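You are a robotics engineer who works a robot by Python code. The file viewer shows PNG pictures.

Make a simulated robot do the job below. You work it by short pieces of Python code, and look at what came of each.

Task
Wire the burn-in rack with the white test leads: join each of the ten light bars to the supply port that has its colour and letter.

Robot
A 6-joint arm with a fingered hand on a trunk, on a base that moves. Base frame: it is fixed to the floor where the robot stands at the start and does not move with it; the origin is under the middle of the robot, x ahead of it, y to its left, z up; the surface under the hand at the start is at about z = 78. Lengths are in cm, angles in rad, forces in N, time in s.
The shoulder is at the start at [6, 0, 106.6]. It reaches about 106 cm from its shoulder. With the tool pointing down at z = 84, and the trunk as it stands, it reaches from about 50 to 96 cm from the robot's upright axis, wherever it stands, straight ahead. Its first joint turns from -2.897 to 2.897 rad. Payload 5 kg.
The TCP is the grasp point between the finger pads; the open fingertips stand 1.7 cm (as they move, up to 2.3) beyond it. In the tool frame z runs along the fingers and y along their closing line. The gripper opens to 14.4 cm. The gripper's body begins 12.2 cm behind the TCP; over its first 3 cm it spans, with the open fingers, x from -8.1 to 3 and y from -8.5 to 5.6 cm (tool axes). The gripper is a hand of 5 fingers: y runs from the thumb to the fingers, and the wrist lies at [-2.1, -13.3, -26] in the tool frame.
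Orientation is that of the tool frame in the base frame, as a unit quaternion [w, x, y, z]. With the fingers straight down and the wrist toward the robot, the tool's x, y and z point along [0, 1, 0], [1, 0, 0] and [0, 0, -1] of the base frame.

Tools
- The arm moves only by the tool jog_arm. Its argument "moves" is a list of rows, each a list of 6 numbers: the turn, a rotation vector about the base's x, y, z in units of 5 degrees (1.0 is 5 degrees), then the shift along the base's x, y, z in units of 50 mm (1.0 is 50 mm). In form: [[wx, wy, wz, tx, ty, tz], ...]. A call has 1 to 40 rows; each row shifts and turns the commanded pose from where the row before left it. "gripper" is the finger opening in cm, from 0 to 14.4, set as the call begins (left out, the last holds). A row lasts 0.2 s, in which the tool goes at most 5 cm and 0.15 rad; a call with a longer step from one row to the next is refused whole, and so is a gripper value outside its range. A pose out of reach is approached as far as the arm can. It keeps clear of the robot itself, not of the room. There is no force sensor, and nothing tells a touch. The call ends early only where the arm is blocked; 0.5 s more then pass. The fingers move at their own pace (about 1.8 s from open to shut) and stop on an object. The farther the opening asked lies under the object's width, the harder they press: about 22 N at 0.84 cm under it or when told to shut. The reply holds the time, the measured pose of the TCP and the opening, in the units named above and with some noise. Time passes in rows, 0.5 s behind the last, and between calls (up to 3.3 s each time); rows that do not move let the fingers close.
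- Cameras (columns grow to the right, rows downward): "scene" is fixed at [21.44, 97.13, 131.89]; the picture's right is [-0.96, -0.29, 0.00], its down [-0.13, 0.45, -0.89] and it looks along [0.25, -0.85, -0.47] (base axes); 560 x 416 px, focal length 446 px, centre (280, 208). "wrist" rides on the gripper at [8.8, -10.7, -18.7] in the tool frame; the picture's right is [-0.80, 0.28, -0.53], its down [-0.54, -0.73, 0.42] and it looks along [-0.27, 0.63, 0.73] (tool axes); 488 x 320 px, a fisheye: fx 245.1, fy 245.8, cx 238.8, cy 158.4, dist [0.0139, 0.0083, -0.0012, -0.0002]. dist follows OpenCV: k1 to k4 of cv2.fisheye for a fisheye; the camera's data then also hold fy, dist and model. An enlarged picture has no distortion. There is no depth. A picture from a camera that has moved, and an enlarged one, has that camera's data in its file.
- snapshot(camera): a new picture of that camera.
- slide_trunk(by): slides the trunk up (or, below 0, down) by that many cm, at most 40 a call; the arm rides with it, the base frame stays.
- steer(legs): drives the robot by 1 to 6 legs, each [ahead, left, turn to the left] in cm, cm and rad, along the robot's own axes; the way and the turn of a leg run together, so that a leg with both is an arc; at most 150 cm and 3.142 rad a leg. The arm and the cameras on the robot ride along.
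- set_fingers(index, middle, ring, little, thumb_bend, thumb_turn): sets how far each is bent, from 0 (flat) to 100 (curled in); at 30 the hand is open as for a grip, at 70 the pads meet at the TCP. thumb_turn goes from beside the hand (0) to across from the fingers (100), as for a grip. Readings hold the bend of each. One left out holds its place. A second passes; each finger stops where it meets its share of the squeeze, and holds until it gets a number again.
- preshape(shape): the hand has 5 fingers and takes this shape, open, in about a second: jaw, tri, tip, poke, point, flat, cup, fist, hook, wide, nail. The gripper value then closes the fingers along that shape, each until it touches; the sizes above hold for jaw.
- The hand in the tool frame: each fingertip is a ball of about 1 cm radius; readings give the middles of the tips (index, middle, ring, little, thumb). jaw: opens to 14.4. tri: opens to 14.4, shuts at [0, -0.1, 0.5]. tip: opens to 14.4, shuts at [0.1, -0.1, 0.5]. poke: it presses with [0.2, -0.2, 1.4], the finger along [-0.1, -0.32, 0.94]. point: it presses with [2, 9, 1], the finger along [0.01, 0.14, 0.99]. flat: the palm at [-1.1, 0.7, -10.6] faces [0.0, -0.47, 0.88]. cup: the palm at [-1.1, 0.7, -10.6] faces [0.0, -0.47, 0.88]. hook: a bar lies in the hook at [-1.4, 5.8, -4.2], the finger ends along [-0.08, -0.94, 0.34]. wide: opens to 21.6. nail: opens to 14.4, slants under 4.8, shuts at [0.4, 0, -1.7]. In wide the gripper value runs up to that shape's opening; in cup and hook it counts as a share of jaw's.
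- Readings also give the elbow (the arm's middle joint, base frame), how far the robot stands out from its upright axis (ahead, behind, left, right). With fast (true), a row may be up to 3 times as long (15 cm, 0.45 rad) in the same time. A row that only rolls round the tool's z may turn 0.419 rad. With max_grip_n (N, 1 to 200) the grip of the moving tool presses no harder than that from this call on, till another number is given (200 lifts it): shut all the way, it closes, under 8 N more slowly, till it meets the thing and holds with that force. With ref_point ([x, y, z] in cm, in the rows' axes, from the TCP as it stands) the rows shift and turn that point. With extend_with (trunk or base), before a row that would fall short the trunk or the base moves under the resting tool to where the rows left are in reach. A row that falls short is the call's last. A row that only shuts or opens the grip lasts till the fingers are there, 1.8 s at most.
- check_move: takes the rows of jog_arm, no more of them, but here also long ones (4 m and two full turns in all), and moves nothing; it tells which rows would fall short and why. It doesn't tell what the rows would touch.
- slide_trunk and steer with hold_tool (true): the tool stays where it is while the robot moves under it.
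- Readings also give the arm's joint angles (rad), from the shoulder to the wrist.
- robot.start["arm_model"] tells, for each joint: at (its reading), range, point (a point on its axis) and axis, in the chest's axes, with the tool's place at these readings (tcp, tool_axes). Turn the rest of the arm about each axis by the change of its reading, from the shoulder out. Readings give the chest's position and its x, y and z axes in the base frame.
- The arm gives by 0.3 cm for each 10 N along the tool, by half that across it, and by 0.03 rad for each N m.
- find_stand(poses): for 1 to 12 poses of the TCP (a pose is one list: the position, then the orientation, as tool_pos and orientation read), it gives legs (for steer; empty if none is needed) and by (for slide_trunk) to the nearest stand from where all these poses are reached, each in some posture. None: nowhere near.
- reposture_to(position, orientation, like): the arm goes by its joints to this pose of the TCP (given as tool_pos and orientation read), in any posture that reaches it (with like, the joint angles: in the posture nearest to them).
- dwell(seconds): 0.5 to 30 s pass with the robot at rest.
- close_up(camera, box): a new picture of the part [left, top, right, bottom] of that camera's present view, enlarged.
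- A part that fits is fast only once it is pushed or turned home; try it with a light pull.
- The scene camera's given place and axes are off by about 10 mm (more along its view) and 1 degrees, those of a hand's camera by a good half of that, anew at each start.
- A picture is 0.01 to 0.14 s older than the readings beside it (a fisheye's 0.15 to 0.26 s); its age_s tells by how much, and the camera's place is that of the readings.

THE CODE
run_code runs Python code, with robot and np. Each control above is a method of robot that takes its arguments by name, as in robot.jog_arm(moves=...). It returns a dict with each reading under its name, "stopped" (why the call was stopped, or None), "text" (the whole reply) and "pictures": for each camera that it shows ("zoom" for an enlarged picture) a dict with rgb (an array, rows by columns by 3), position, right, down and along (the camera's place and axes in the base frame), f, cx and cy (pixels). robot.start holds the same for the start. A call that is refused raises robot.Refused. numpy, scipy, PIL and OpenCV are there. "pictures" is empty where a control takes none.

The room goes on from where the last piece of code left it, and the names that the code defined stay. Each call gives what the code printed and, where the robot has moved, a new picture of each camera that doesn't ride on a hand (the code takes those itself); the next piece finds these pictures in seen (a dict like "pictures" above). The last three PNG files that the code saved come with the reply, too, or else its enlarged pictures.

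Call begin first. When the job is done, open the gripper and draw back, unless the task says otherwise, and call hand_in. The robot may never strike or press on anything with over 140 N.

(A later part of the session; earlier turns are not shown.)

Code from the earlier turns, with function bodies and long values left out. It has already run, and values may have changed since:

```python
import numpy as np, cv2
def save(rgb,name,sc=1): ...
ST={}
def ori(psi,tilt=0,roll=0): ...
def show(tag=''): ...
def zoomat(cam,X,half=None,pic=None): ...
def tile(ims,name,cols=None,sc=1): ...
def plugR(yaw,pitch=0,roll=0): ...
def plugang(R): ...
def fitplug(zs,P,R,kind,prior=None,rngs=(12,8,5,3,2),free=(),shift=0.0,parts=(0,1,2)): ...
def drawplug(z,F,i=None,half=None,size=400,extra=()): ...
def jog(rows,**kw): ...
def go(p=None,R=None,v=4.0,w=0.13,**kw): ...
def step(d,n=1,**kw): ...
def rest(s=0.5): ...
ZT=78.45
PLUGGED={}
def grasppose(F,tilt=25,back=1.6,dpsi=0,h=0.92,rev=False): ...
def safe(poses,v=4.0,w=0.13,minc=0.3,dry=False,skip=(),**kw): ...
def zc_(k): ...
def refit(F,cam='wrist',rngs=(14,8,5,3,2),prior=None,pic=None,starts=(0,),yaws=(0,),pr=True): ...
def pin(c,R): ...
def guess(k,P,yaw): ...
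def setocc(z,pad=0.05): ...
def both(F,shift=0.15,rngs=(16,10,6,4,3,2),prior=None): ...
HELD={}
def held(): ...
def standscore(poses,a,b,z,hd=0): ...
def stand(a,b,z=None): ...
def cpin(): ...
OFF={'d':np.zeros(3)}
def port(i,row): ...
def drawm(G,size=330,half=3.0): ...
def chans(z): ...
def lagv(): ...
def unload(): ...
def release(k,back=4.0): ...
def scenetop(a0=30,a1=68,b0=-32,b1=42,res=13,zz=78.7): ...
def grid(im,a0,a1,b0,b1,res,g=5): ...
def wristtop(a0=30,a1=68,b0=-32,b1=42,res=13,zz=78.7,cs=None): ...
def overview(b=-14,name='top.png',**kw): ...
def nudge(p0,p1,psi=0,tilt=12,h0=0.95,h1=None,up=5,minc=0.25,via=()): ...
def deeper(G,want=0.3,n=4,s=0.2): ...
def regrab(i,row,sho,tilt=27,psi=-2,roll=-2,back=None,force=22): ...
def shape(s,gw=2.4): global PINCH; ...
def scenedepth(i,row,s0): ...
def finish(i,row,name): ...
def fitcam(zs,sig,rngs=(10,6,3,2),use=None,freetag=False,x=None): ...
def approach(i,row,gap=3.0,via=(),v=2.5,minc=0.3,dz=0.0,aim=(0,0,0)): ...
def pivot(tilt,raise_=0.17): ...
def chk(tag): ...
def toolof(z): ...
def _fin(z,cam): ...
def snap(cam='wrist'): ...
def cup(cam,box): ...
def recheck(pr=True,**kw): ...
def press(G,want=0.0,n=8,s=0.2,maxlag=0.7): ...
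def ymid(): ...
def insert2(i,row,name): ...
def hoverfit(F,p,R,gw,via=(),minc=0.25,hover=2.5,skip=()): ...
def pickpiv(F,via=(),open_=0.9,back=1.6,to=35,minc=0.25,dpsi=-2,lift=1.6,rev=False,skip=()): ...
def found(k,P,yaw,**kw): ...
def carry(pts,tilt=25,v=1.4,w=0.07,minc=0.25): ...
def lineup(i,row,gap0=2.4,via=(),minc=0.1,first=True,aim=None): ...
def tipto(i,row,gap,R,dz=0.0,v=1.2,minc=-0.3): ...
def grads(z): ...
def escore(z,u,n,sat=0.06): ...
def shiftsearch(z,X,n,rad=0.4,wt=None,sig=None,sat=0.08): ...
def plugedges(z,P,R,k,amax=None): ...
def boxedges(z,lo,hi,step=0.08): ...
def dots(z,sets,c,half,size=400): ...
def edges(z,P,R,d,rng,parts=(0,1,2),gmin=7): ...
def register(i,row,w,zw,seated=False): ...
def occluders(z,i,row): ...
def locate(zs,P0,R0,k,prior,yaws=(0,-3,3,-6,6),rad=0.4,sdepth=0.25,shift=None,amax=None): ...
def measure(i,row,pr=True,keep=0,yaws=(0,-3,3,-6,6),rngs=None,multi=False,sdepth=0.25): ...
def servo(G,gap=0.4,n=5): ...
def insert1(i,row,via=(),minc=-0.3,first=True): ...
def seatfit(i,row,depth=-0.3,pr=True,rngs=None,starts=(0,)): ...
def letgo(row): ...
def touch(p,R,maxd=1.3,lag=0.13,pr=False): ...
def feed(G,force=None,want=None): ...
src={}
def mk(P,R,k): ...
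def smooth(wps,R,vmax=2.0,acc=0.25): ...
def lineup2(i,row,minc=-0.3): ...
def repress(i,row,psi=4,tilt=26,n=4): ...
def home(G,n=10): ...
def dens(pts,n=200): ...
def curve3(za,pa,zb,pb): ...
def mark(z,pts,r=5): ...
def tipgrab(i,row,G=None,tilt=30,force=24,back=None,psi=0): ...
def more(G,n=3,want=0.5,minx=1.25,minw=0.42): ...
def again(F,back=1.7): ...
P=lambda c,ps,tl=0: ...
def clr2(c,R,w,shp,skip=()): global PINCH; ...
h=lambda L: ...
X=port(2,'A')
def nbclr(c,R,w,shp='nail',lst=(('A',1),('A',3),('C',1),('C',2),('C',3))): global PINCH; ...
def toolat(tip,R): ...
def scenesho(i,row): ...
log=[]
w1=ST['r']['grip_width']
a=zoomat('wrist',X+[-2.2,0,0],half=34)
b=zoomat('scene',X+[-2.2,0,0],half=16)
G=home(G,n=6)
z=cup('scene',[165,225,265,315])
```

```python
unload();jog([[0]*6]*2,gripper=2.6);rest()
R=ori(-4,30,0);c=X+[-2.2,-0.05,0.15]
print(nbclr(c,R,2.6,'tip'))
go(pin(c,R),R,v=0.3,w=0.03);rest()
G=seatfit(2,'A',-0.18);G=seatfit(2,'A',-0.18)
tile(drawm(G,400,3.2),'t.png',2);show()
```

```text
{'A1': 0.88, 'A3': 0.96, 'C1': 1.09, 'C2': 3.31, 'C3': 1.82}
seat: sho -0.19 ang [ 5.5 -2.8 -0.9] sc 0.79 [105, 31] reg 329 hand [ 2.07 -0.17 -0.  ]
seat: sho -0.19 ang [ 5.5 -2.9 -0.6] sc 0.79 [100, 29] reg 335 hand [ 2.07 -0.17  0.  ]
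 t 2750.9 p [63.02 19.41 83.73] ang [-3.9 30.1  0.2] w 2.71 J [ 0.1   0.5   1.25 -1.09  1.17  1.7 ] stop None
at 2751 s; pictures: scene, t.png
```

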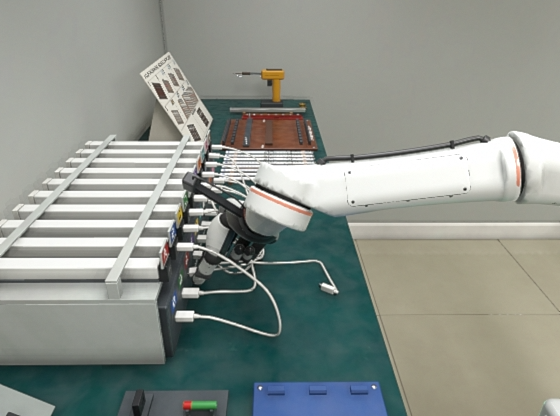

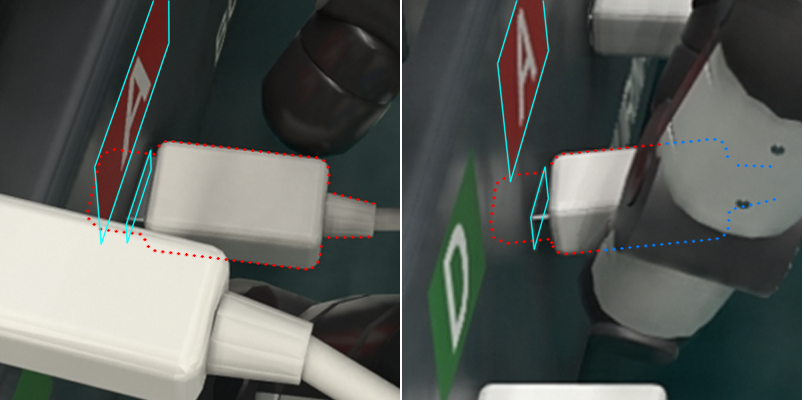

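```python
step([0.17,0.05,-0.08]);rest()
jog([[0]*6]*3,gripper=0,max_grip_n=5);rest();print(ST['r']['grip_width'])
jog([[0]*6]*2,gripper=0,max_grip_n=22);rest();print(ST['r']['grip_width'],ST['r']['fingertips'][0],ST['r']['fingertips'][4])
G=seatfit(2,'A',-0.18);ims=drawm(G,400,3.2)
l0=lagv()
for j in range(2):
    step([0.18,0.03,0],2);rest();G=seatfit(2,'A',min(G['sho'][0]+0.08,0));print('lag',(lagv()-l0).round(2),ST['r']['grip_width'])
tile(ims+drawm(G,400,3.2),'t.png',2);show()
```

```text
1.4
1.24 [0.14, 1.55, 0.6] [0.08, -1.41, 0.31]
seat: sho -0.19 ang [ 5.5 -2.2 -0.7] sc 0.67 [51, 29] reg 304 hand [ 1.88 -0.12  0.12]
seat: sho -0.18 ang [ 5.8 -3.7 -0.4] sc 0.7 [51, 29] reg 310 hand [ 1.8  -0.14  0.11]
lag [-0.13 -0.07 -0.03] 1.24
seat: sho -0.18 ang [ 6.  -4.7 -0.6] sc 0.65 [48, 28] reg 300 hand [ 1.7  -0.13  0.11]
lag [-0.21 -0.18 -0.05] 1.23
 t 2758.2 p [63.37 19.32 83.69] ang [-4.2 30.   0.2] w 1.23 J [ 0.1   0.52  1.23 -1.09  1.18  1.69] stop None
at 2758 s; pictures: scene, t.png
```

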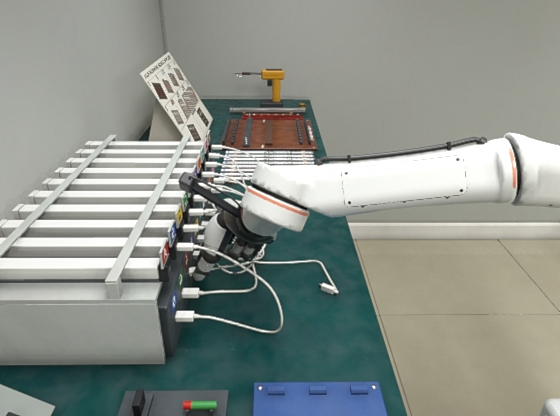

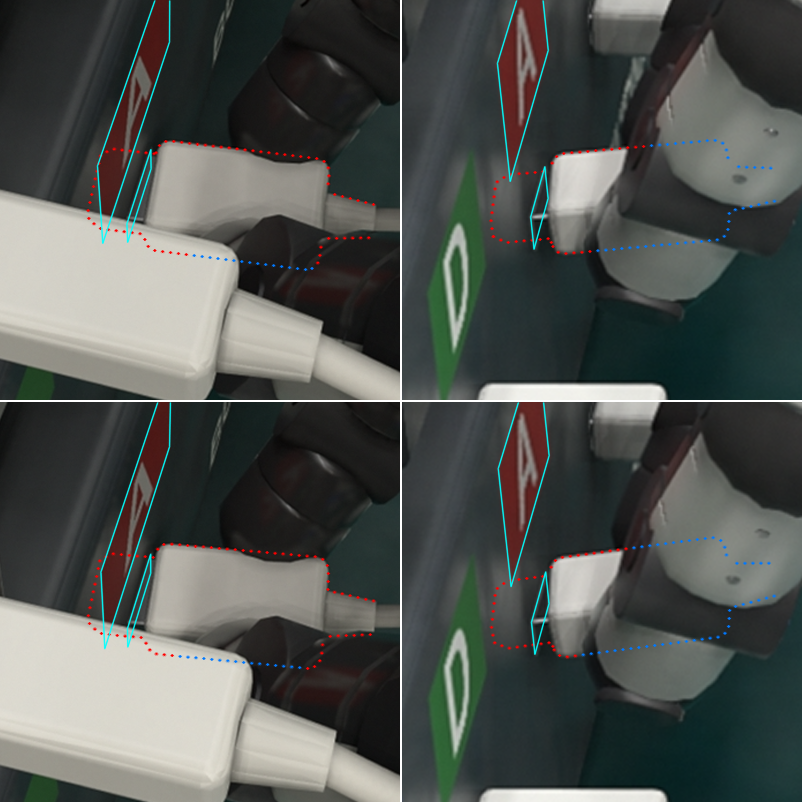

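```python
for j in range(3):
    e=np.clip(np.radians([G['ang'][0],G['ang'][1]-0.5])*2.2,-0.16,0.16)
    step([0.03,e[0],e[1]],2);rest();G=seatfit(2,'A',min(G['sho'][0]+0.04,0));print(e.round(2),'lag',(lagv()-l0).round(2),ST['r']['grip_width'])
    if abs(G['ang'][0])<2 and abs(G['ang'][1])<2: break
tile(drawm(G,400,3.2),'t.png',2);show()
```

```text
seat: sho -0.17 ang [ 5.9 -2.7 -0.6] sc 0.74 [45, 25] reg 308 hand [ 1.66 -0.17  0.1 ]
[ 0.16 -0.16] lag [-0.1  -0.26  0.09] 1.23
seat: sho -0.15 ang [ 3.9 -1.6 -0.2] sc 0.71 [32, 29] reg -50 hand [ 1.57 -0.24  0.02]
[ 0.16 -0.12] lag [-0.14 -0.28  0.16] 1.23
seat: sho -0.14 ang [ 3.  -0.2 -0. ] sc 0.74 [41, 34] reg 278 hand [ 1.66 -0.21  0.15]
[ 0.15 -0.08] lag [-0.09 -0.45  0.1 ] 1.2
 t 2762.0 p [63.58 19.52 83.48] ang [-4.4 30.2 -0. ] w 1.2 J [ 0.1   0.52  1.23 -1.1   1.18  1.7 ] stop None
at 2762 s; pictures: scene, t.png
```

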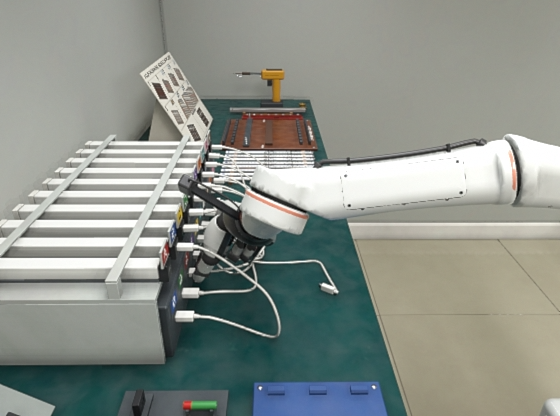

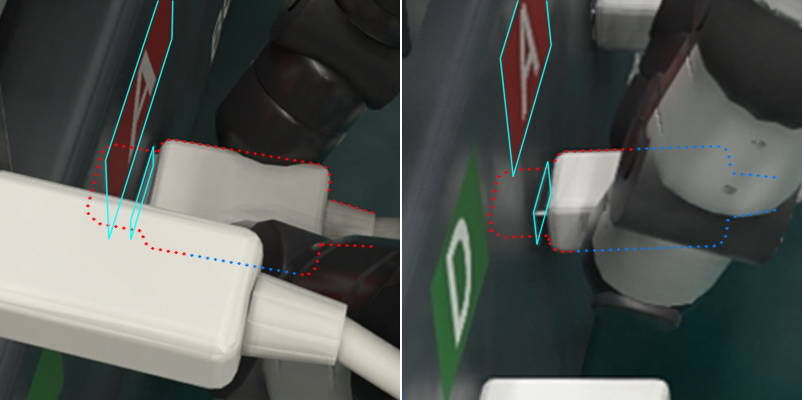

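```python
for j in range(3):
    step([0.18,-0.04,0],2);rest();G=seatfit(2,'A',min(G['sho'][0]+0.06,0));lg=lagv()-l0;print('lag',lg.round(2),ST['r']['grip_width'])
    if G['sho'][0]>-0.025 or lg[0]<-0.5 or G['pin'][0]<1.15: break
tile(drawm(G,400,3.2),'t.png',2);show()
```

```text
seat: sho -0.02 ang [ 2.1 -0.5  0. ] sc 0.74 [44, 24] reg 311 hand [ 1.64 -0.21  0.14]
lag [-0.23 -0.28  0.2 ] 1.2
 t 2763.3 p [63.62 19.65 83.58] ang [-4.4 30.2  0.1] w 1.2 J [ 0.1   0.52  1.23 -1.1   1.18  1.7 ] stop None
at 2763 s; pictures: scene, t.png
```

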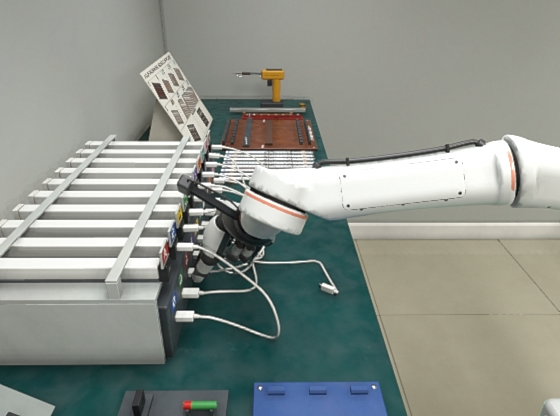

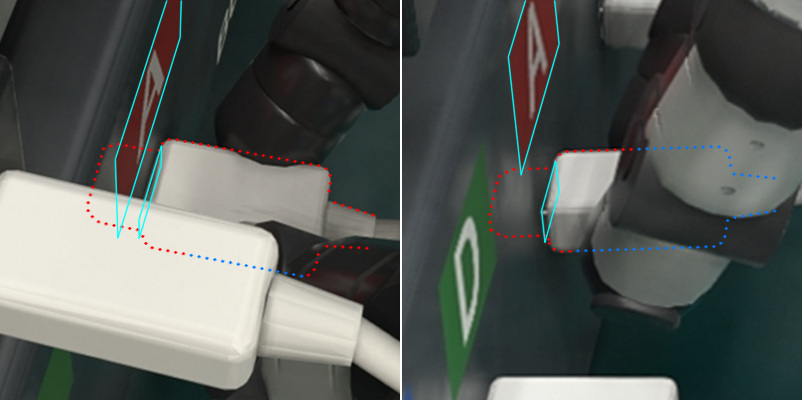

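```python
for j in range(2):
    step([0.13,-0.02,0.02],2);rest();G=seatfit(2,'A',0);lg=lagv()-l0;print('lag',lg.round(2),ST['r']['grip_width'])
unload();jog([[0]*6]*2,gripper=2.5);step([-0.9,0,1.4],3)
R=ori(0,30);safe([(pin([58.5,19.4,87.3],R),R)],v=0.9,w=0.04);rest();PLUGGED[('A',2)]='L8'
ims=[]
for i,row in((2,'A'),(1,'A'),(3,'A'),(1,'C'),(2,'C'),(3,'C')):
    print(i,row,end=' ');N=seatfit(i,row,0);ims+=drawm(N,260,2.4)
tile(ims,'t.png',6);show()
```

```text
seat: sho 0.0 ang [2.  0.4 0.1] sc 0.78 [47, 26] reg 326 hand [ 1.58 -0.23  0.12]
lag [-0.32 -0.24  0.15] 1.2
seat: sho 0.0 ang [ 2.6  0.9 -0.1] sc 0.8 [48, 22] reg 302 hand [ 1.52 -0.22  0.1 ]
lag [-0.42 -0.19  0.06] 1.2
2 A seat: sho -0.03 ang [-0.3  0.4 -0.4] sc 0.93 [96, 75] reg 593 hand [ 6.85  0.18 -3.86]
1 A seat: sho 0.0 ang [-0.  -0.  -0.5] sc 0.92 [93, 107] reg 649 hand [ 6.89  5.96 -3.74]
3 A seat: sho -0.03 ang [ 1.1  4.2 -2. ] sc 0.85 [64, 101] reg 606 hand [ 6.45 -5.64 -4.52]
1 C seat: sho -0.01 ang [-0.4 -0.6  1.4] sc 0.9 [110, 93] reg 610 hand [6.79 6.1  5.35]
2 C seat: sho 0.0 ang [-0.  -1.5 -0.6] sc 0.93 [103, 108] reg 618 hand [6.76 0.03 5.57]
3 C seat: sho -0.02 ang [ 3.5  0.9 -3.4] sc 0.93 [90, 71] reg 770 hand [ 6.58 -6.41  4.96]
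 t 2771.2 p [58.46 19.37 87.41] ang [-0.1 30.   0. ] w 2.38 J [ 0.13  0.33  1.42 -1.03  1.1   1.62] stop None
at 2771 s; pictures: scene, t.png
```

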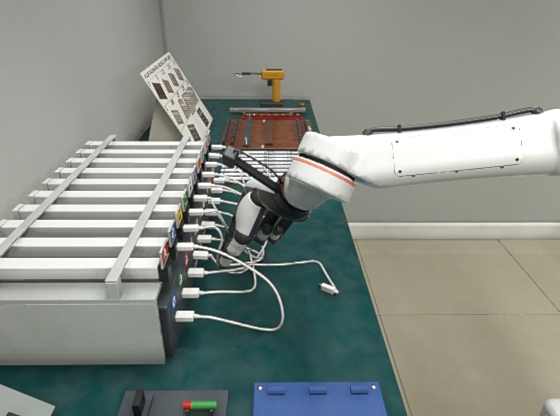

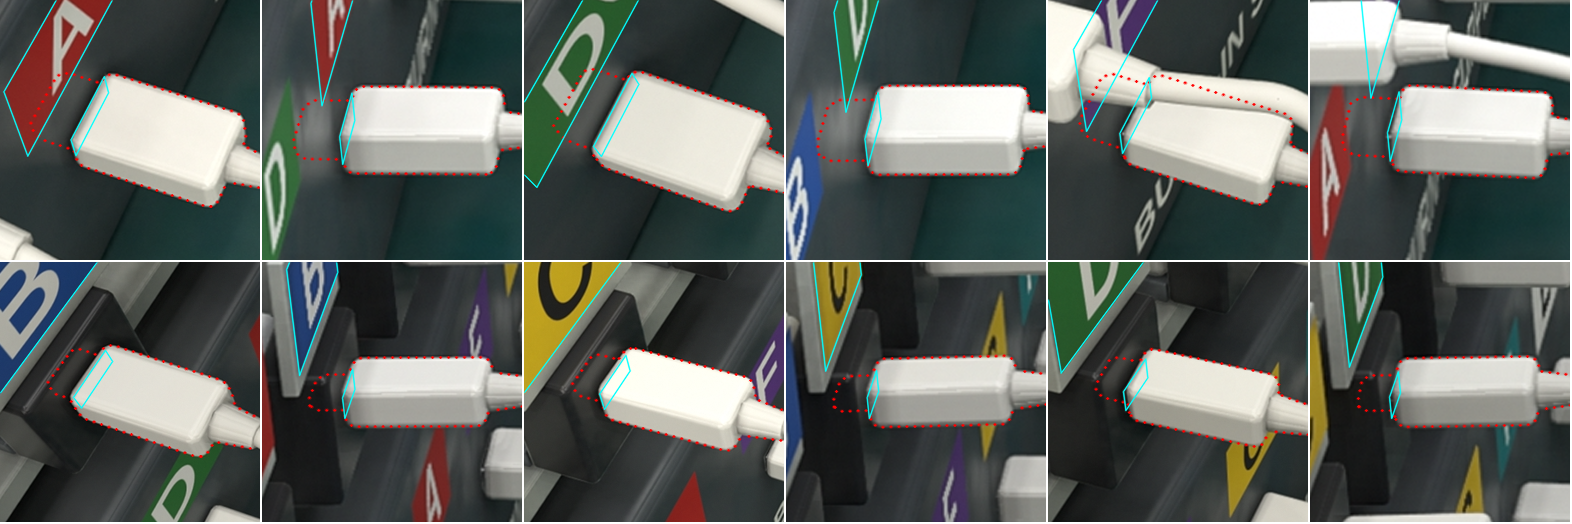

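```python
R=ori(0,28)
safe([(pin([52,19.6,88.5],R),R),(pin([45,20.5,92],R),R)],v=1.3,w=0.04)
safe([P([41,24,101],0,15)],v=2.5);shape('nail',2.2);rest()
save(scenetop(28,68,-8,40,16),'top.png')
a=zoomat('scene',[39.5,18,79],half=16);b=zoomat('wrist',[39.5,18,79],half=30);tile([a['rgb'],b['rgb']],'t.png',2);show()
```

```text
t 2780.3 p [ 41.01  23.94 101.24] ang [ 0.  15.2  0. ] w 2.2 J [ 0.06  0.01  1.4  -1.17  1.74  1.04] stop None
at 2780 s; pictures: scene, top.png, t.png
```

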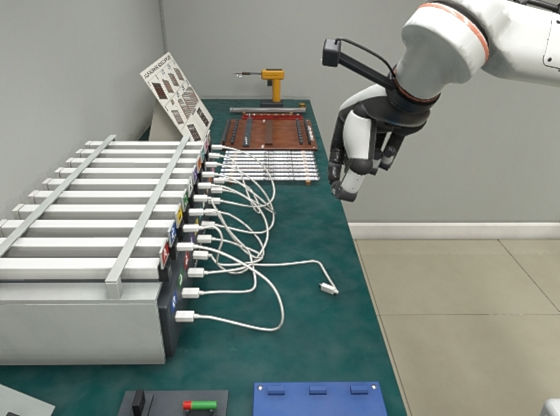

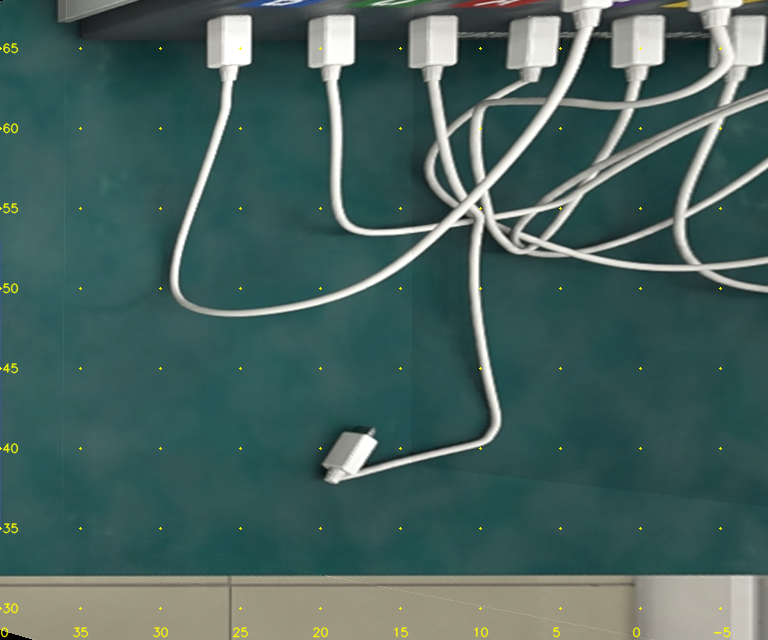

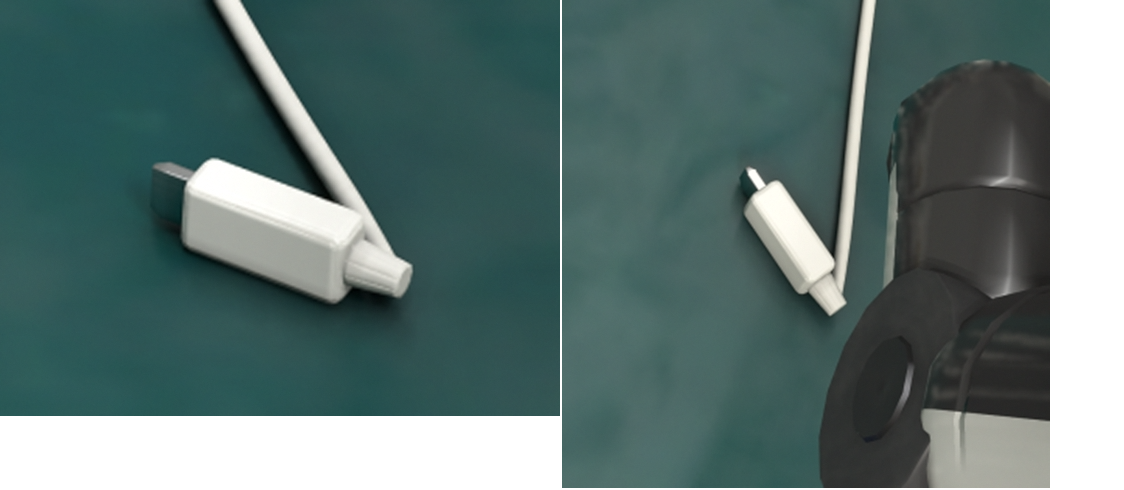

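```python
import inspect
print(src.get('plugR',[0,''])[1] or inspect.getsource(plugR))
def fitfree(P,yaw,roll,k='C'):
    F=mk(P,plugR(yaw,0,roll),k);zs=[setocc(zoomat(c,F['P']+F['R']@[-1,0,0])) for c in('wrist','scene')]
    best=None
    for s in(-0.4,0,0.4):
        G=fitplug(zs,F['P']+F['R']@[s,0,0],F['R'],k,shift=0.25,rngs=(24,16,10,6,4,3,2))
        if best is None or sum(G['inl'])>sum(best['inl']): best=G
    G=best;G['zs']=zs;print(G['P'].round(2),plugang(G['R']).round(1),G['inl'],G['n'],G['sh'].round(2).ravel());return G
N=fitfree([40.9,17.5,79.1],-35,90)
tile([drawplug(z,N,half=3.5) for z in N['zs']],'t.png',2)
```

```text
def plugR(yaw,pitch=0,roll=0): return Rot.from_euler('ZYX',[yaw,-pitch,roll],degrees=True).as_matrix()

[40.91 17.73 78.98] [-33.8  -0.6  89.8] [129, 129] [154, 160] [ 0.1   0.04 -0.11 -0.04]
at 2780 s; pictures: t.png
```

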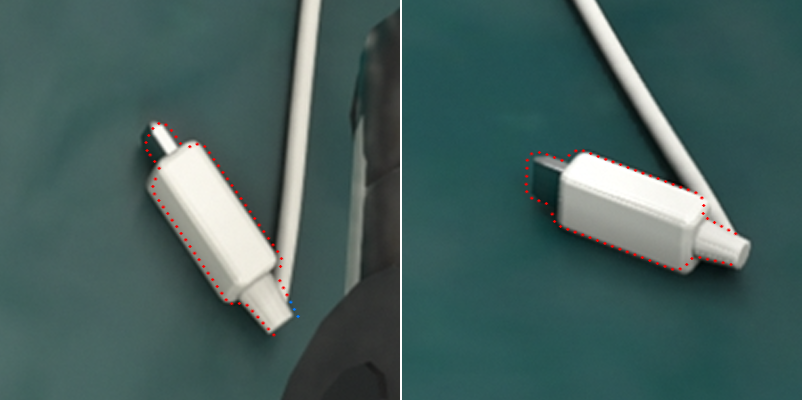

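```python
safe([P([41,21,98],30,10)],v=2.5);shape('tip',0.3);jog([[0]*6],gripper=0.3,max_grip_n=5);rest();print(ST['r']['fingertips'][0],ST['r']['fingertips'][4])
R=ori(56,8);th=np.array(ST['r']['fingertips'][4])
def thumbat(q,h): return np.r_[q[0],q[1],ZT+h]-R@th,R
C0=np.array([38.9,19.05]);arc=[C0+plugR(t)[:2,:2]@[2.55,-1.4] for t in(-34,-17,0,15,30)]
q0=np.array([40.04,16.05])
print(safe([thumbat(q0,6),thumbat(q0,1.3)]+[thumbat(q,1.3) for q in arc],dry=True))
safe([thumbat(q0,6)],v=2.5,w=0.08);safe([thumbat(q0,2.2)],v=1.2);rest()
a=zoomat('scene',[40,17.5,79.5],half=22);b=zoomat('wrist',[40,17.5,79.5],half=45);tile([a['rgb'],b['rgb']],'t.png',2);show()
```

```text
[0.17, 1.19, 0.64] [0.09, -1.31, 0.57]
((3.18, 'table'), 0.69, np.float64(0.68))
 t 2791.5 p [41.   15.16 81.27] ang [55.9  7.8 -0.1] w 0.2 J [ 0.52  0.02  1.86 -0.08  0.71 -0.13] stop None
at 2792 s; pictures: scene, t.png
```

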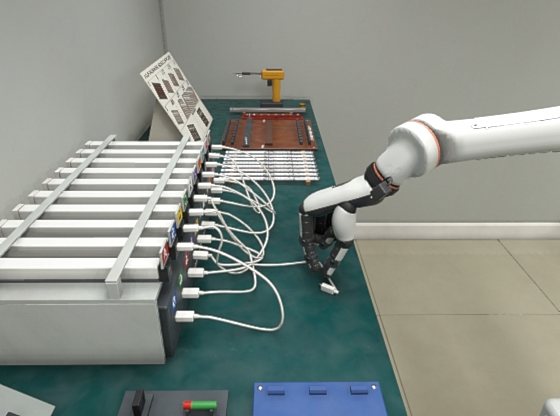

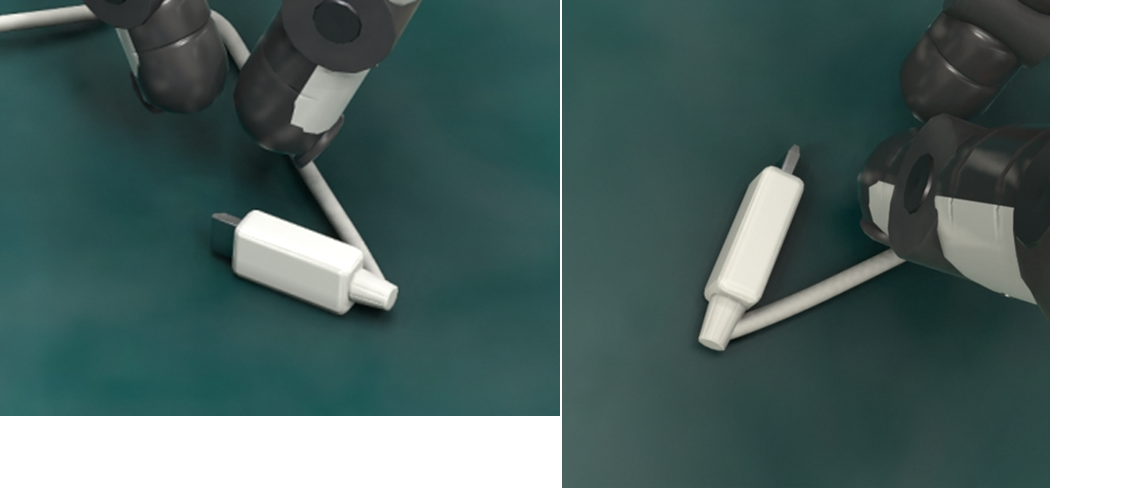

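```python
q1=q0+[0.3,-0.05]
safe([thumbat(q1,2.2),thumbat(q1,1.32)],v=0.5);rest();print(lagv().round(2))
safe([thumbat(q,1.32) for q in arc[:3]],v=0.35);rest();print(lagv().round(2))
a=zoomat('scene',[40,18.5,79.5],half=22);b=zoomat('wrist',[40,18.5,79.5],half=45);tile([a['rgb'],b['rgb']],'t.png',2);show()
```

```text
[-0.01 -0.05 -0.01]
[0.14 0.14 0.14]
 t 2795.5 p [42.59 16.92 80.46] ang [55.9  7.6 -0.1] w 0.2 J [ 0.47  0.04  1.86 -0.12  0.69 -0.05] stop None
at 2796 s; pictures: scene, t.png
```

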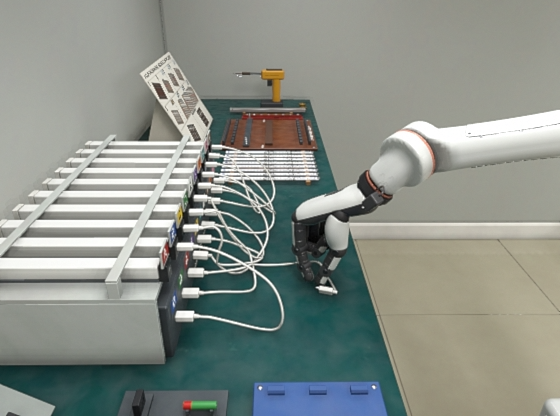

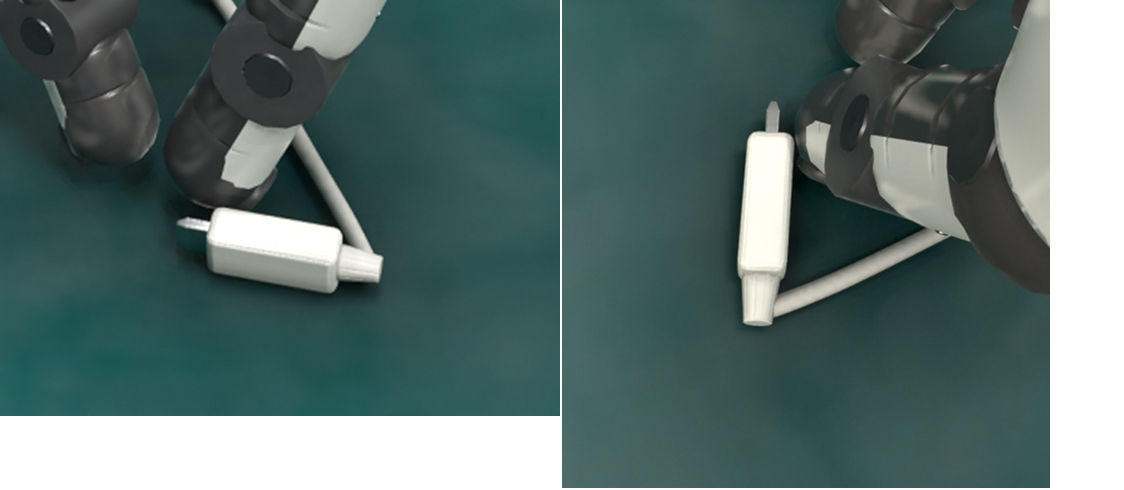

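```python
N=fitfree([41.3,19.1,79.05],-13,90)
for j in range(4):
    yw=plugang(N['R'])[0];S=N['P'][:2];Rz=plugR(yw)[:2,:2]
    if yw>50 or abs(abs(plugang(N['R'])[2])-90)>35: break
    Cc=S+Rz@[-2.6,0];q=Cc+plugR(yw+24)[:2,:2]@[2.45,-1.3]
    safe([thumbat(q,1.32)],v=0.35);rest()
    N=fitfree(np.r_[Cc+plugR(yw+18)[:2,:2]@[2.6,0.25],79.05],yw+18,plugang(N['R'])[2])
    if sum(N['inl'])<120: break
a=zoomat('scene',N['P']+N['R']@[-1.3,0,0],half=22);b=zoomat('wrist',N['P']+N['R']@[-1.3,0,0],half=45);tile([a['rgb'],b['rgb']],'t.png',2);show()
```

```text
[41.62 18.97 79.23] [-17.1  -0.3  71.1] [169, 143] [178, 169] [-0.06  0.12 -0.17 -0.02]
[41.73 20.01 79.19] [ 2.2 -0.4 73.8] [164, 146] [182, 173] [-0.02  0.13 -0.13 -0.04]
[41.68 21.24 79.35] [22.8 -0.1 64.2] [164, 129] [176, 152] [-0.05  0.22 -0.2  -0.11]
[41.1  22.33 79.29] [44.   2.  55.2] [75, 109] [168, 134] [-0.04  0.12 -0.18  0.01]
[40.   23.08 78.95] [59.8  1.4 -0.2] [100, 99] [173, 125] [-0.04  0.16 -0.21 -0.01]
 t 2802.5 p [42.39 21.44 80.32] ang [55.9  7.6 -0.1] w 0.2 J [ 0.38 -0.02  1.92 -0.22  0.68  0.11] stop None
at 2803 s; pictures: scene, t.png
```

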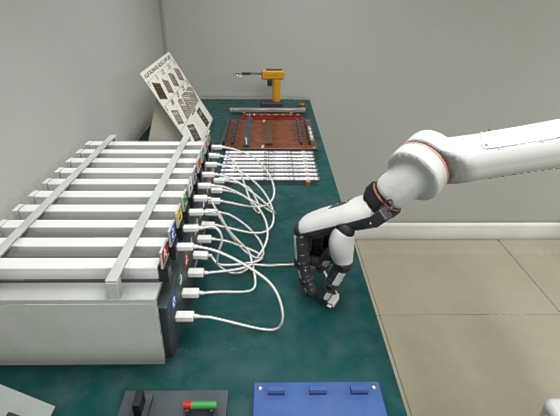

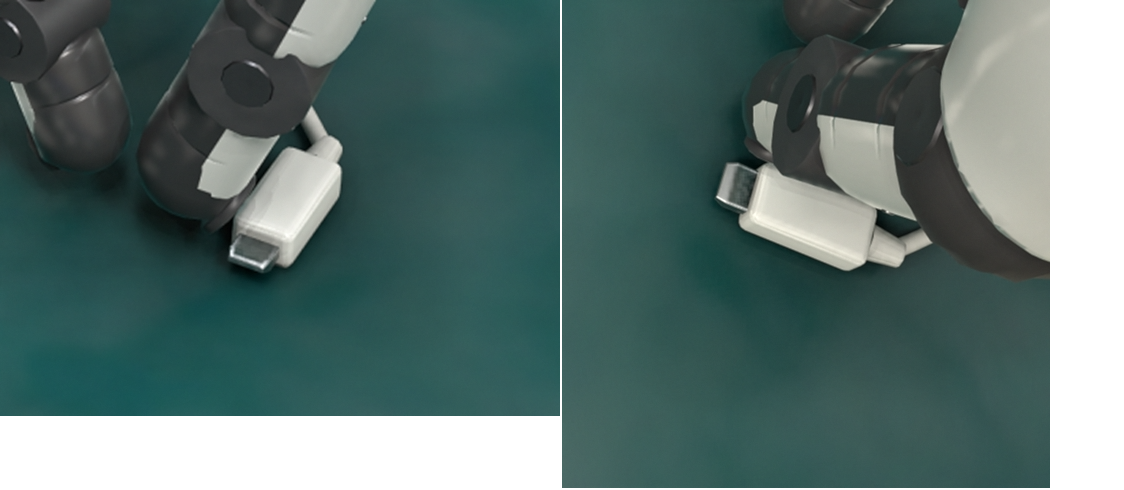

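```python
step([0.5,-0.3,0.3],2);step([0.3,0,3],4);safe([P([42,22,96],45,8)],v=2.5);rest()
N=fitfree([40.0,23.0,78.95],58,0)
shape('nail',2.15);rest()
save(scenetop(28,68,-8,40,16),'top.png')
a=zoomat('scene',N['P']+N['R']@[-1.3,0,0],half=22);b=zoomat('wrist',N['P']+N['R']@[-1.3,0,0],half=30);tile([a['rgb'],b['rgb']],'t.png',2);show()
```

```text
[39.93 23.06 78.92] [59.8  1.9  0.5] [157, 117] [169, 125] [-0.04  0.11 -0.16  0.02]
 t 2810.8 p [42.17 21.79 96.25] ang [44.9  7.9 -0.1] w 2.22 J [ 0.31 -0.06  1.57 -0.53  1.17  0.26] stop None
at 2811 s; pictures: scene, top.png, t.png
```

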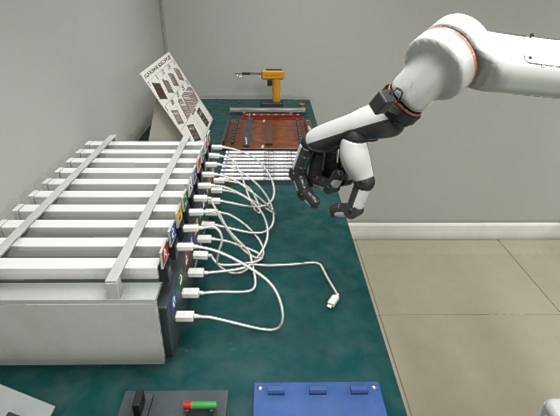

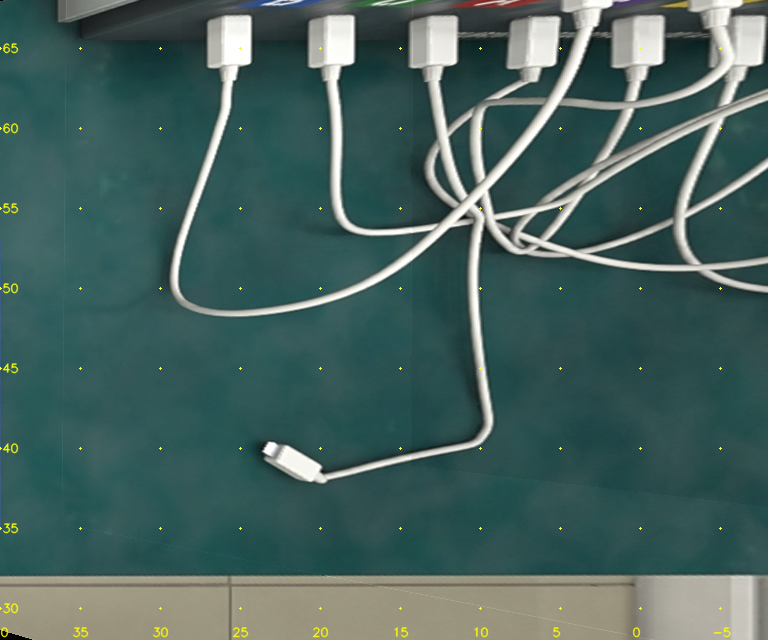

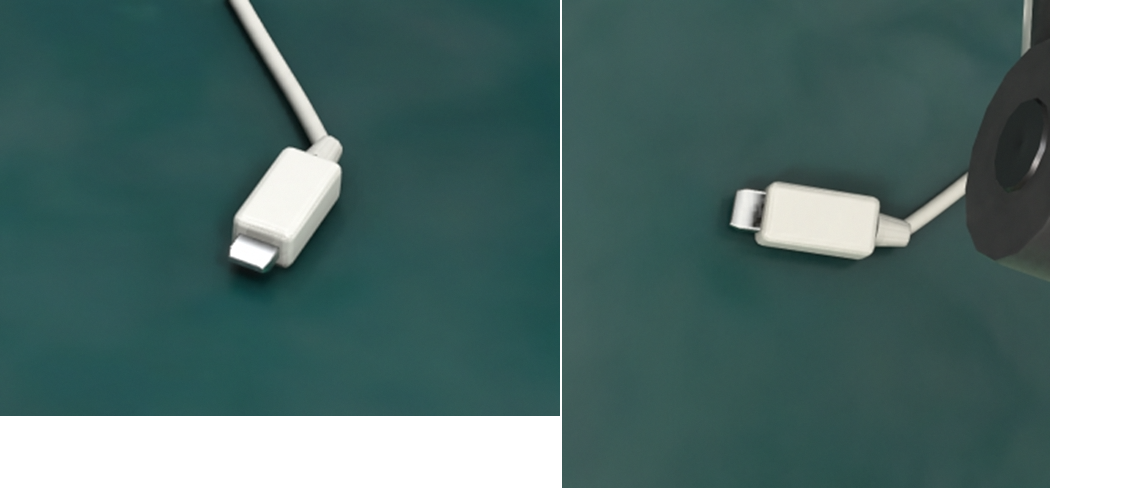

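```python
F=mk([N['P'][0],N['P'][1],zc_('C')],plugR(59.8),'C');X0=port(0,'C');print(X0)
pk=grasppose(F,0,back=1.65,h=0.7,dpsi=-2)
path=[pk,P([41,23,88],45,0),P([46,29,96],15,0),P([55,31,95],0,2),P(X0+[-2.3,0,0.2],0,2)]
for st in((-18,40,80),(-18,40,86),(-18,40,92),(-15,40,84),(-12,44,86),(-15,30,84),(-12,20,86)): print(st,np.round(standscore(path,*st),2),np.round(standscore(path[-2:],*st),2))
print(safe(path,dry=True))
```

```text
[65.418 31.112 92.692]
(-18, 40, 80) [-1  0  0] [-1  0  0]
(-18, 40, 86) [-1  0  0] [-1  0  0]
(-18, 40, 92) [0.32 0.38 0.32] [0.46 0.42 1.82]
(-15, 40, 84) [0.38 0.35 0.52] [0.38 0.35 1.99]
(-12, 44, 86) [0.36 0.33 0.44] [0.58 0.82 1.82]
(-15, 30, 84) [-1  0  0] [-1  0  0]
(-12, 20, 86) [0.19 0.18 0.78] [0.19 0.18 2.27]
((-0.04, 'C1'), -1, 0)
at 2811 s; pictures: none, as the robot has not moved
```

```python
for st in((-12,44,86),(-10,42,86),(-10,46,88),(-8,40,86),(-12,40,88),(-8,46,84)): print(st,np.round(standscore(path,*st),2),np.round(standscore(path[-2:],*st),2))
for ro in(0,-3,-6): print(ro,[nbclr(X0+[0.3-0.65-1.65,0,0.2],ori(ps,2,ro),0.9,lst=(('C',1),('A',0))) for ps in(0,-3)])
stand(-11,43,86)
```

```text
(-12, 44, 86) [0.36 0.33 0.44] [0.58 0.82 1.82]
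(-10, 42, 86) [0.28 0.26 0.44] [0.58 0.95 1.82]
(-10, 46, 88) [0.31 0.28 0.37] [0.58 1.01 1.71]
(-8, 40, 86) [0.2  0.18 0.46] [0.58 0.98 1.83]
(-12, 40, 88) [0.28 0.26 0.4 ] [0.58 0.88 1.82]
(-8, 46, 84) [0.32 0.29 0.5 ] [0.58 1.   1.79]
0 [{'C1': 0.63, 'A0': 8.17}, {'C1': 0.63, 'A0': 8.17}]
-3 [{'C1': 0.8, 'A0': 8.1}, {'C1': 0.8, 'A0': 8.1}]
-6 [{'C1': 0.99, 'A0': 8.03}, {'C1': 0.99, 'A0': 8.03}]
chest [-11.2  43.   85.9]
 t 2814.7 p [41.93 21.89 96.24] ang [44.9  7.9 -0.1] w 2.23 J [ 0.44 -0.22  1.88 -0.39  0.97  0.19] stop None
at 2815 s; pictures: scene
```

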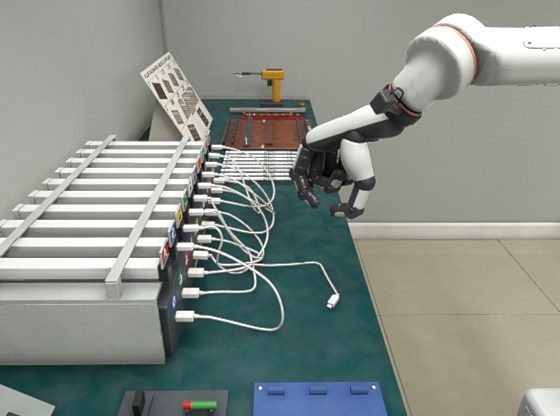

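```python
G=pickpiv(F,to=0,back=1.65,via=[P([39.5,22,88],55,2)])
z=zoomat('scene',G['P']+G['R']@[-1,0,0],half=22);tile([drawplug(G['z'],G,half=3.2),z['rgb']],'t.png',2);show()
```

```text
C wrist [40.08 23.04 78.9 ] [59.5  0.   0. ] inl [122] [178] [0.31]
touch (h,lag) [(0.84, 0.26), (0.86, 0.39), (0.65, 0.29)]
in hand [ 1.62 -0.06 -0.27] [ 2.  -1.1 -0.9] inl [110] w 0.79
in hand [ 1.63 -0.06 -0.31] [ 1.7 -1.7 -0.9] inl [104] w 0.75
 t 2827.8 p [39.22 21.2  79.  ] ang [57.4  0.2  0. ] w 0.75 J [ 0.47 -0.16  2.24 -0.25  0.49  0.07] stop None
at 2828 s; pictures: scene, t.png
```

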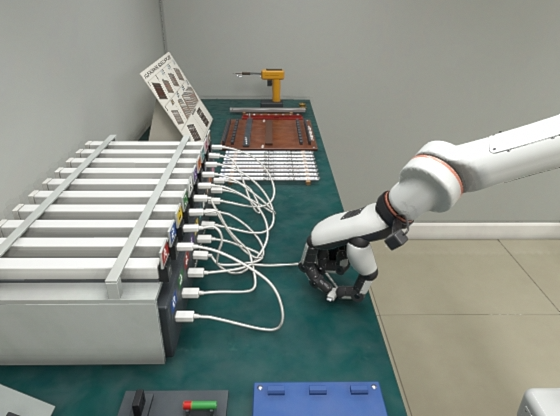

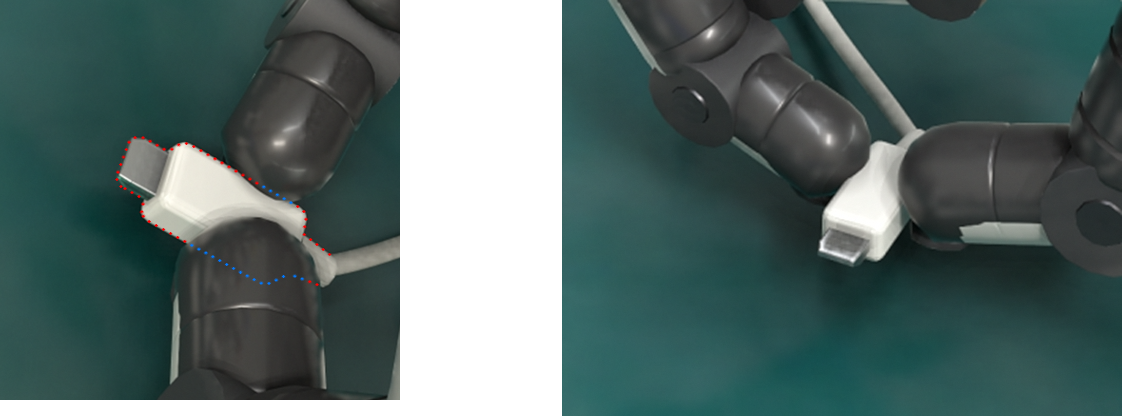

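```python
G=carry([((41,21.3,80.8),40),((44,21,80.8),12)],tilt=0,v=0.6,w=0.035)
F=held();print(F['P'].round(2),plugang(F['R']).round(1))
step([0,0,-1.45],4);rest();print(lagv().round(2));jog([[0]*6]*2,gripper=2.15);step([0,0,1.0],2);step([0,0,1.5],2);HELD.clear();rest()
F=refit(guess('C',F['P'],plugang(F['R'])[0]+5),starts=(-0.5,0,0.5),yaws=(0,-10,10,25),rngs=(24,14,8,5,3,2))
z=cup('scene',[230,230,370,335]);tile([drawplug(F['z'],F,half=3.5),z['rgb']],'t.png',2);show()
```

```text
in hand [ 1.65 -0.02 -0.34] [ 3.3 -2.1 -0.4] inl [76] w 0.67
[45.82 21.41 80.37] [15.4 -1.7 -0.4]
[ 0.09 -0.11  0.01]
C wrist [45.72 21.29 78.9 ] [12.2 -0.   0. ] inl [110] [177] [0.58]
 t 2838.8 p [43.88 20.8  80.01] ang [12.1  0.2  0.2] w 2.18 J [ 0.22  0.08  1.96 -1.03  1.11  1.24] stop None
at 2839 s; pictures: scene, t.png
```

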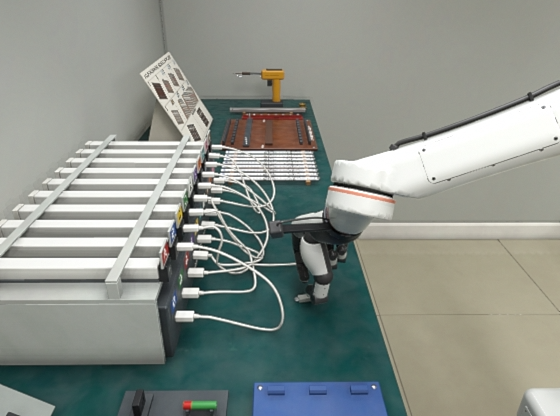

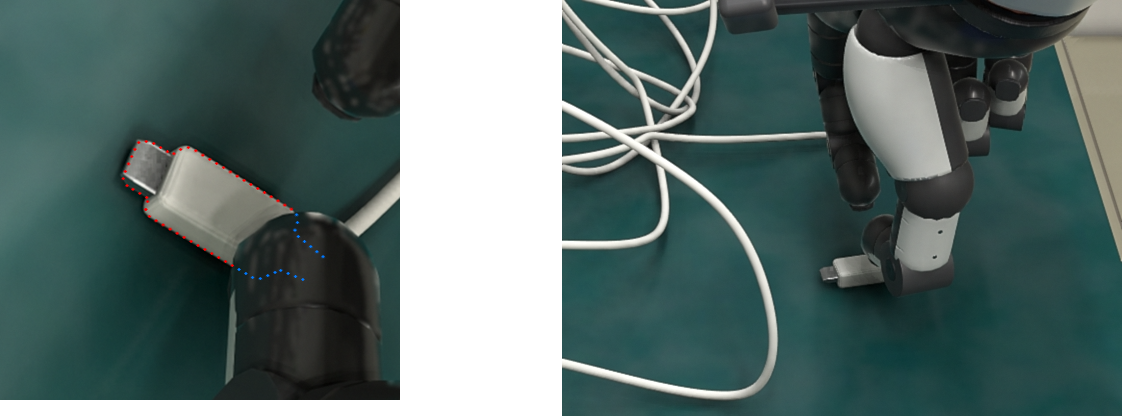

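```python
G=pickpiv(F,to=0,back=1.65)
G2=both(held())
z=zoomat('scene',G['P']+G['R']@[-1,0,0],half=22);tile([drawplug(G['z'],G,half=3.2),z['rgb']],'t.png',2);show()
```

```text
C wrist [45.87 21.35 78.9 ] [12. -0.  0.] inl [103] [178] [0.55]
touch (h,lag) [(0.61, 0.14), (0.51, 0.15), (0.56, 0.31)]
in hand [ 1.39  0.03 -0.15] [-1.  -1.5 -0.4] inl [87] w 0.83
in hand [ 1.4   0.02 -0.23] [-0.6 -2.4 -0.4] inl [87] w 0.76
[45.75 21.47 80.45] [10.9 -0.2  0.4] inl [80, 43] [196, 171] [0.69, 0.43] sh [ 0.12  0.15 -0.19 -0.03] hand [ 1.47  0.14 -0.05] [ 0.6 -0.4  0.2]
 t 2850.7 p [44.17 20.92 78.82] ang [10.4  0.2  0.1] w 0.76 J [ 0.21  0.11  1.95 -1.05  1.11  1.29] stop None
at 2851 s; pictures: scene, t.png
```

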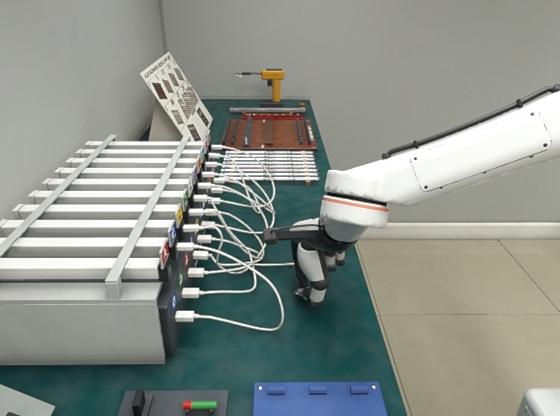

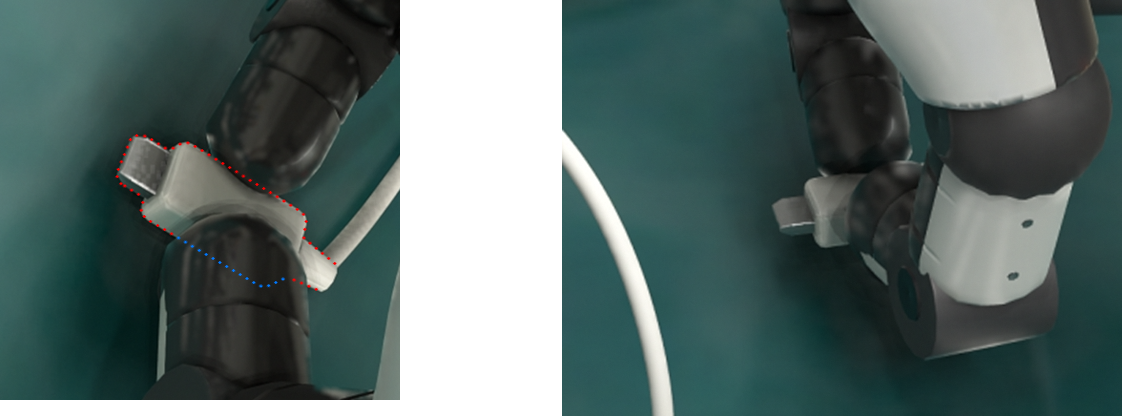

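```python
G=again(guess('C',[45.8,21.4],11),back=1.9)
G2=both(held())
z=zoomat('scene',G['P']+G['R']@[-1,0,0],half=22);tile([drawplug(G['z'],G,half=3.2),z['rgb']],'t.png',2);show();print(ST['r']['fingertips'][0],ST['r']['fingertips'][4])
```

```text
C wrist [45.79 21.09 78.9 ] [7.6 0.  0. ] inl [108] [178] [0.44]
C wrist [45.89 20.98 78.9 ] [7.6 0.  0. ] inl [103] [178] [0.69]
touch (h,lag) [(0.77, 0.19), (0.72, 0.25), (0.67, 0.31)]
in hand [ 1.75 -0.04 -0.21] [ 0.7 -1.  -0.8] inl [79] w 0.83
in hand [ 1.75 -0.01 -0.23] [ 0.6 -2.1 -0.5] inl [72] w 0.76
[45.8  21.15 80.53] [ 7.5 -0.1  0.8] inl [71, 47] [197, 172] [0.83, 0.37] sh [ 0.08  0.11 -0.13 -0.03] hand [ 1.83  0.08 -0.07] [ 1.8 -0.2  0.6]
 t 2866.9 p [43.93 20.69 78.94] ang [5.8 0.1 0.1] w 0.76 J [ 0.2   0.13  1.93 -1.07  1.18  1.33] stop None
[0.52, 1.3, -1.6] [0.37, -1.52, -1.74]
at 2867 s; pictures: scene, t.png
```

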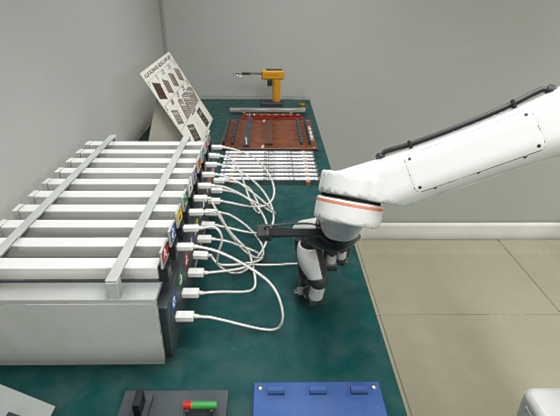

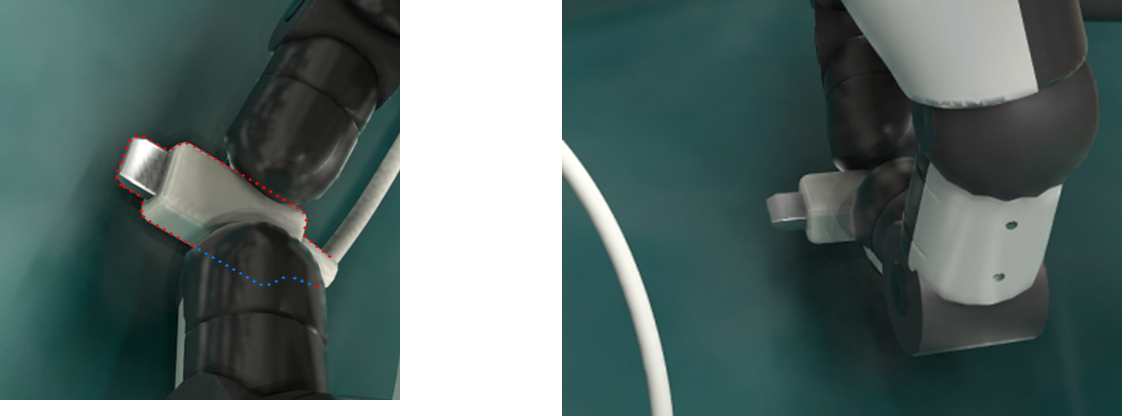

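```python
G=carry([((44.5,21,87),3)],tilt=0,v=0.7,w=0.03)
if ST['r']['grip_width']>0.62:
    G=carry([((46,22,92),0),((49,25,95),0)],tilt=0,v=0.7,w=0.03)
z=cup('scene',[160,170,360,335]);tile([drawplug(G['z'],G,half=3.2),z['rgb']],'t.png',2);show()
```

```text
in hand [ 1.77 -0.05 -0.28] [ 5.4  4.3 -0.4] inl [89] w 0.76
in hand [ 1.75 -0.01 -0.23] [ 0.8 -2.3  0.2] inl [117] w 0.76
 t 2874.3 p [48.68 24.98 93.15] ang [ 0.2  0.1 -0.1] w 0.76 J [ 0.09  0.19  1.49 -1.17  1.7   1.04] stop None
at 2874 s; pictures: scene, t.png
```

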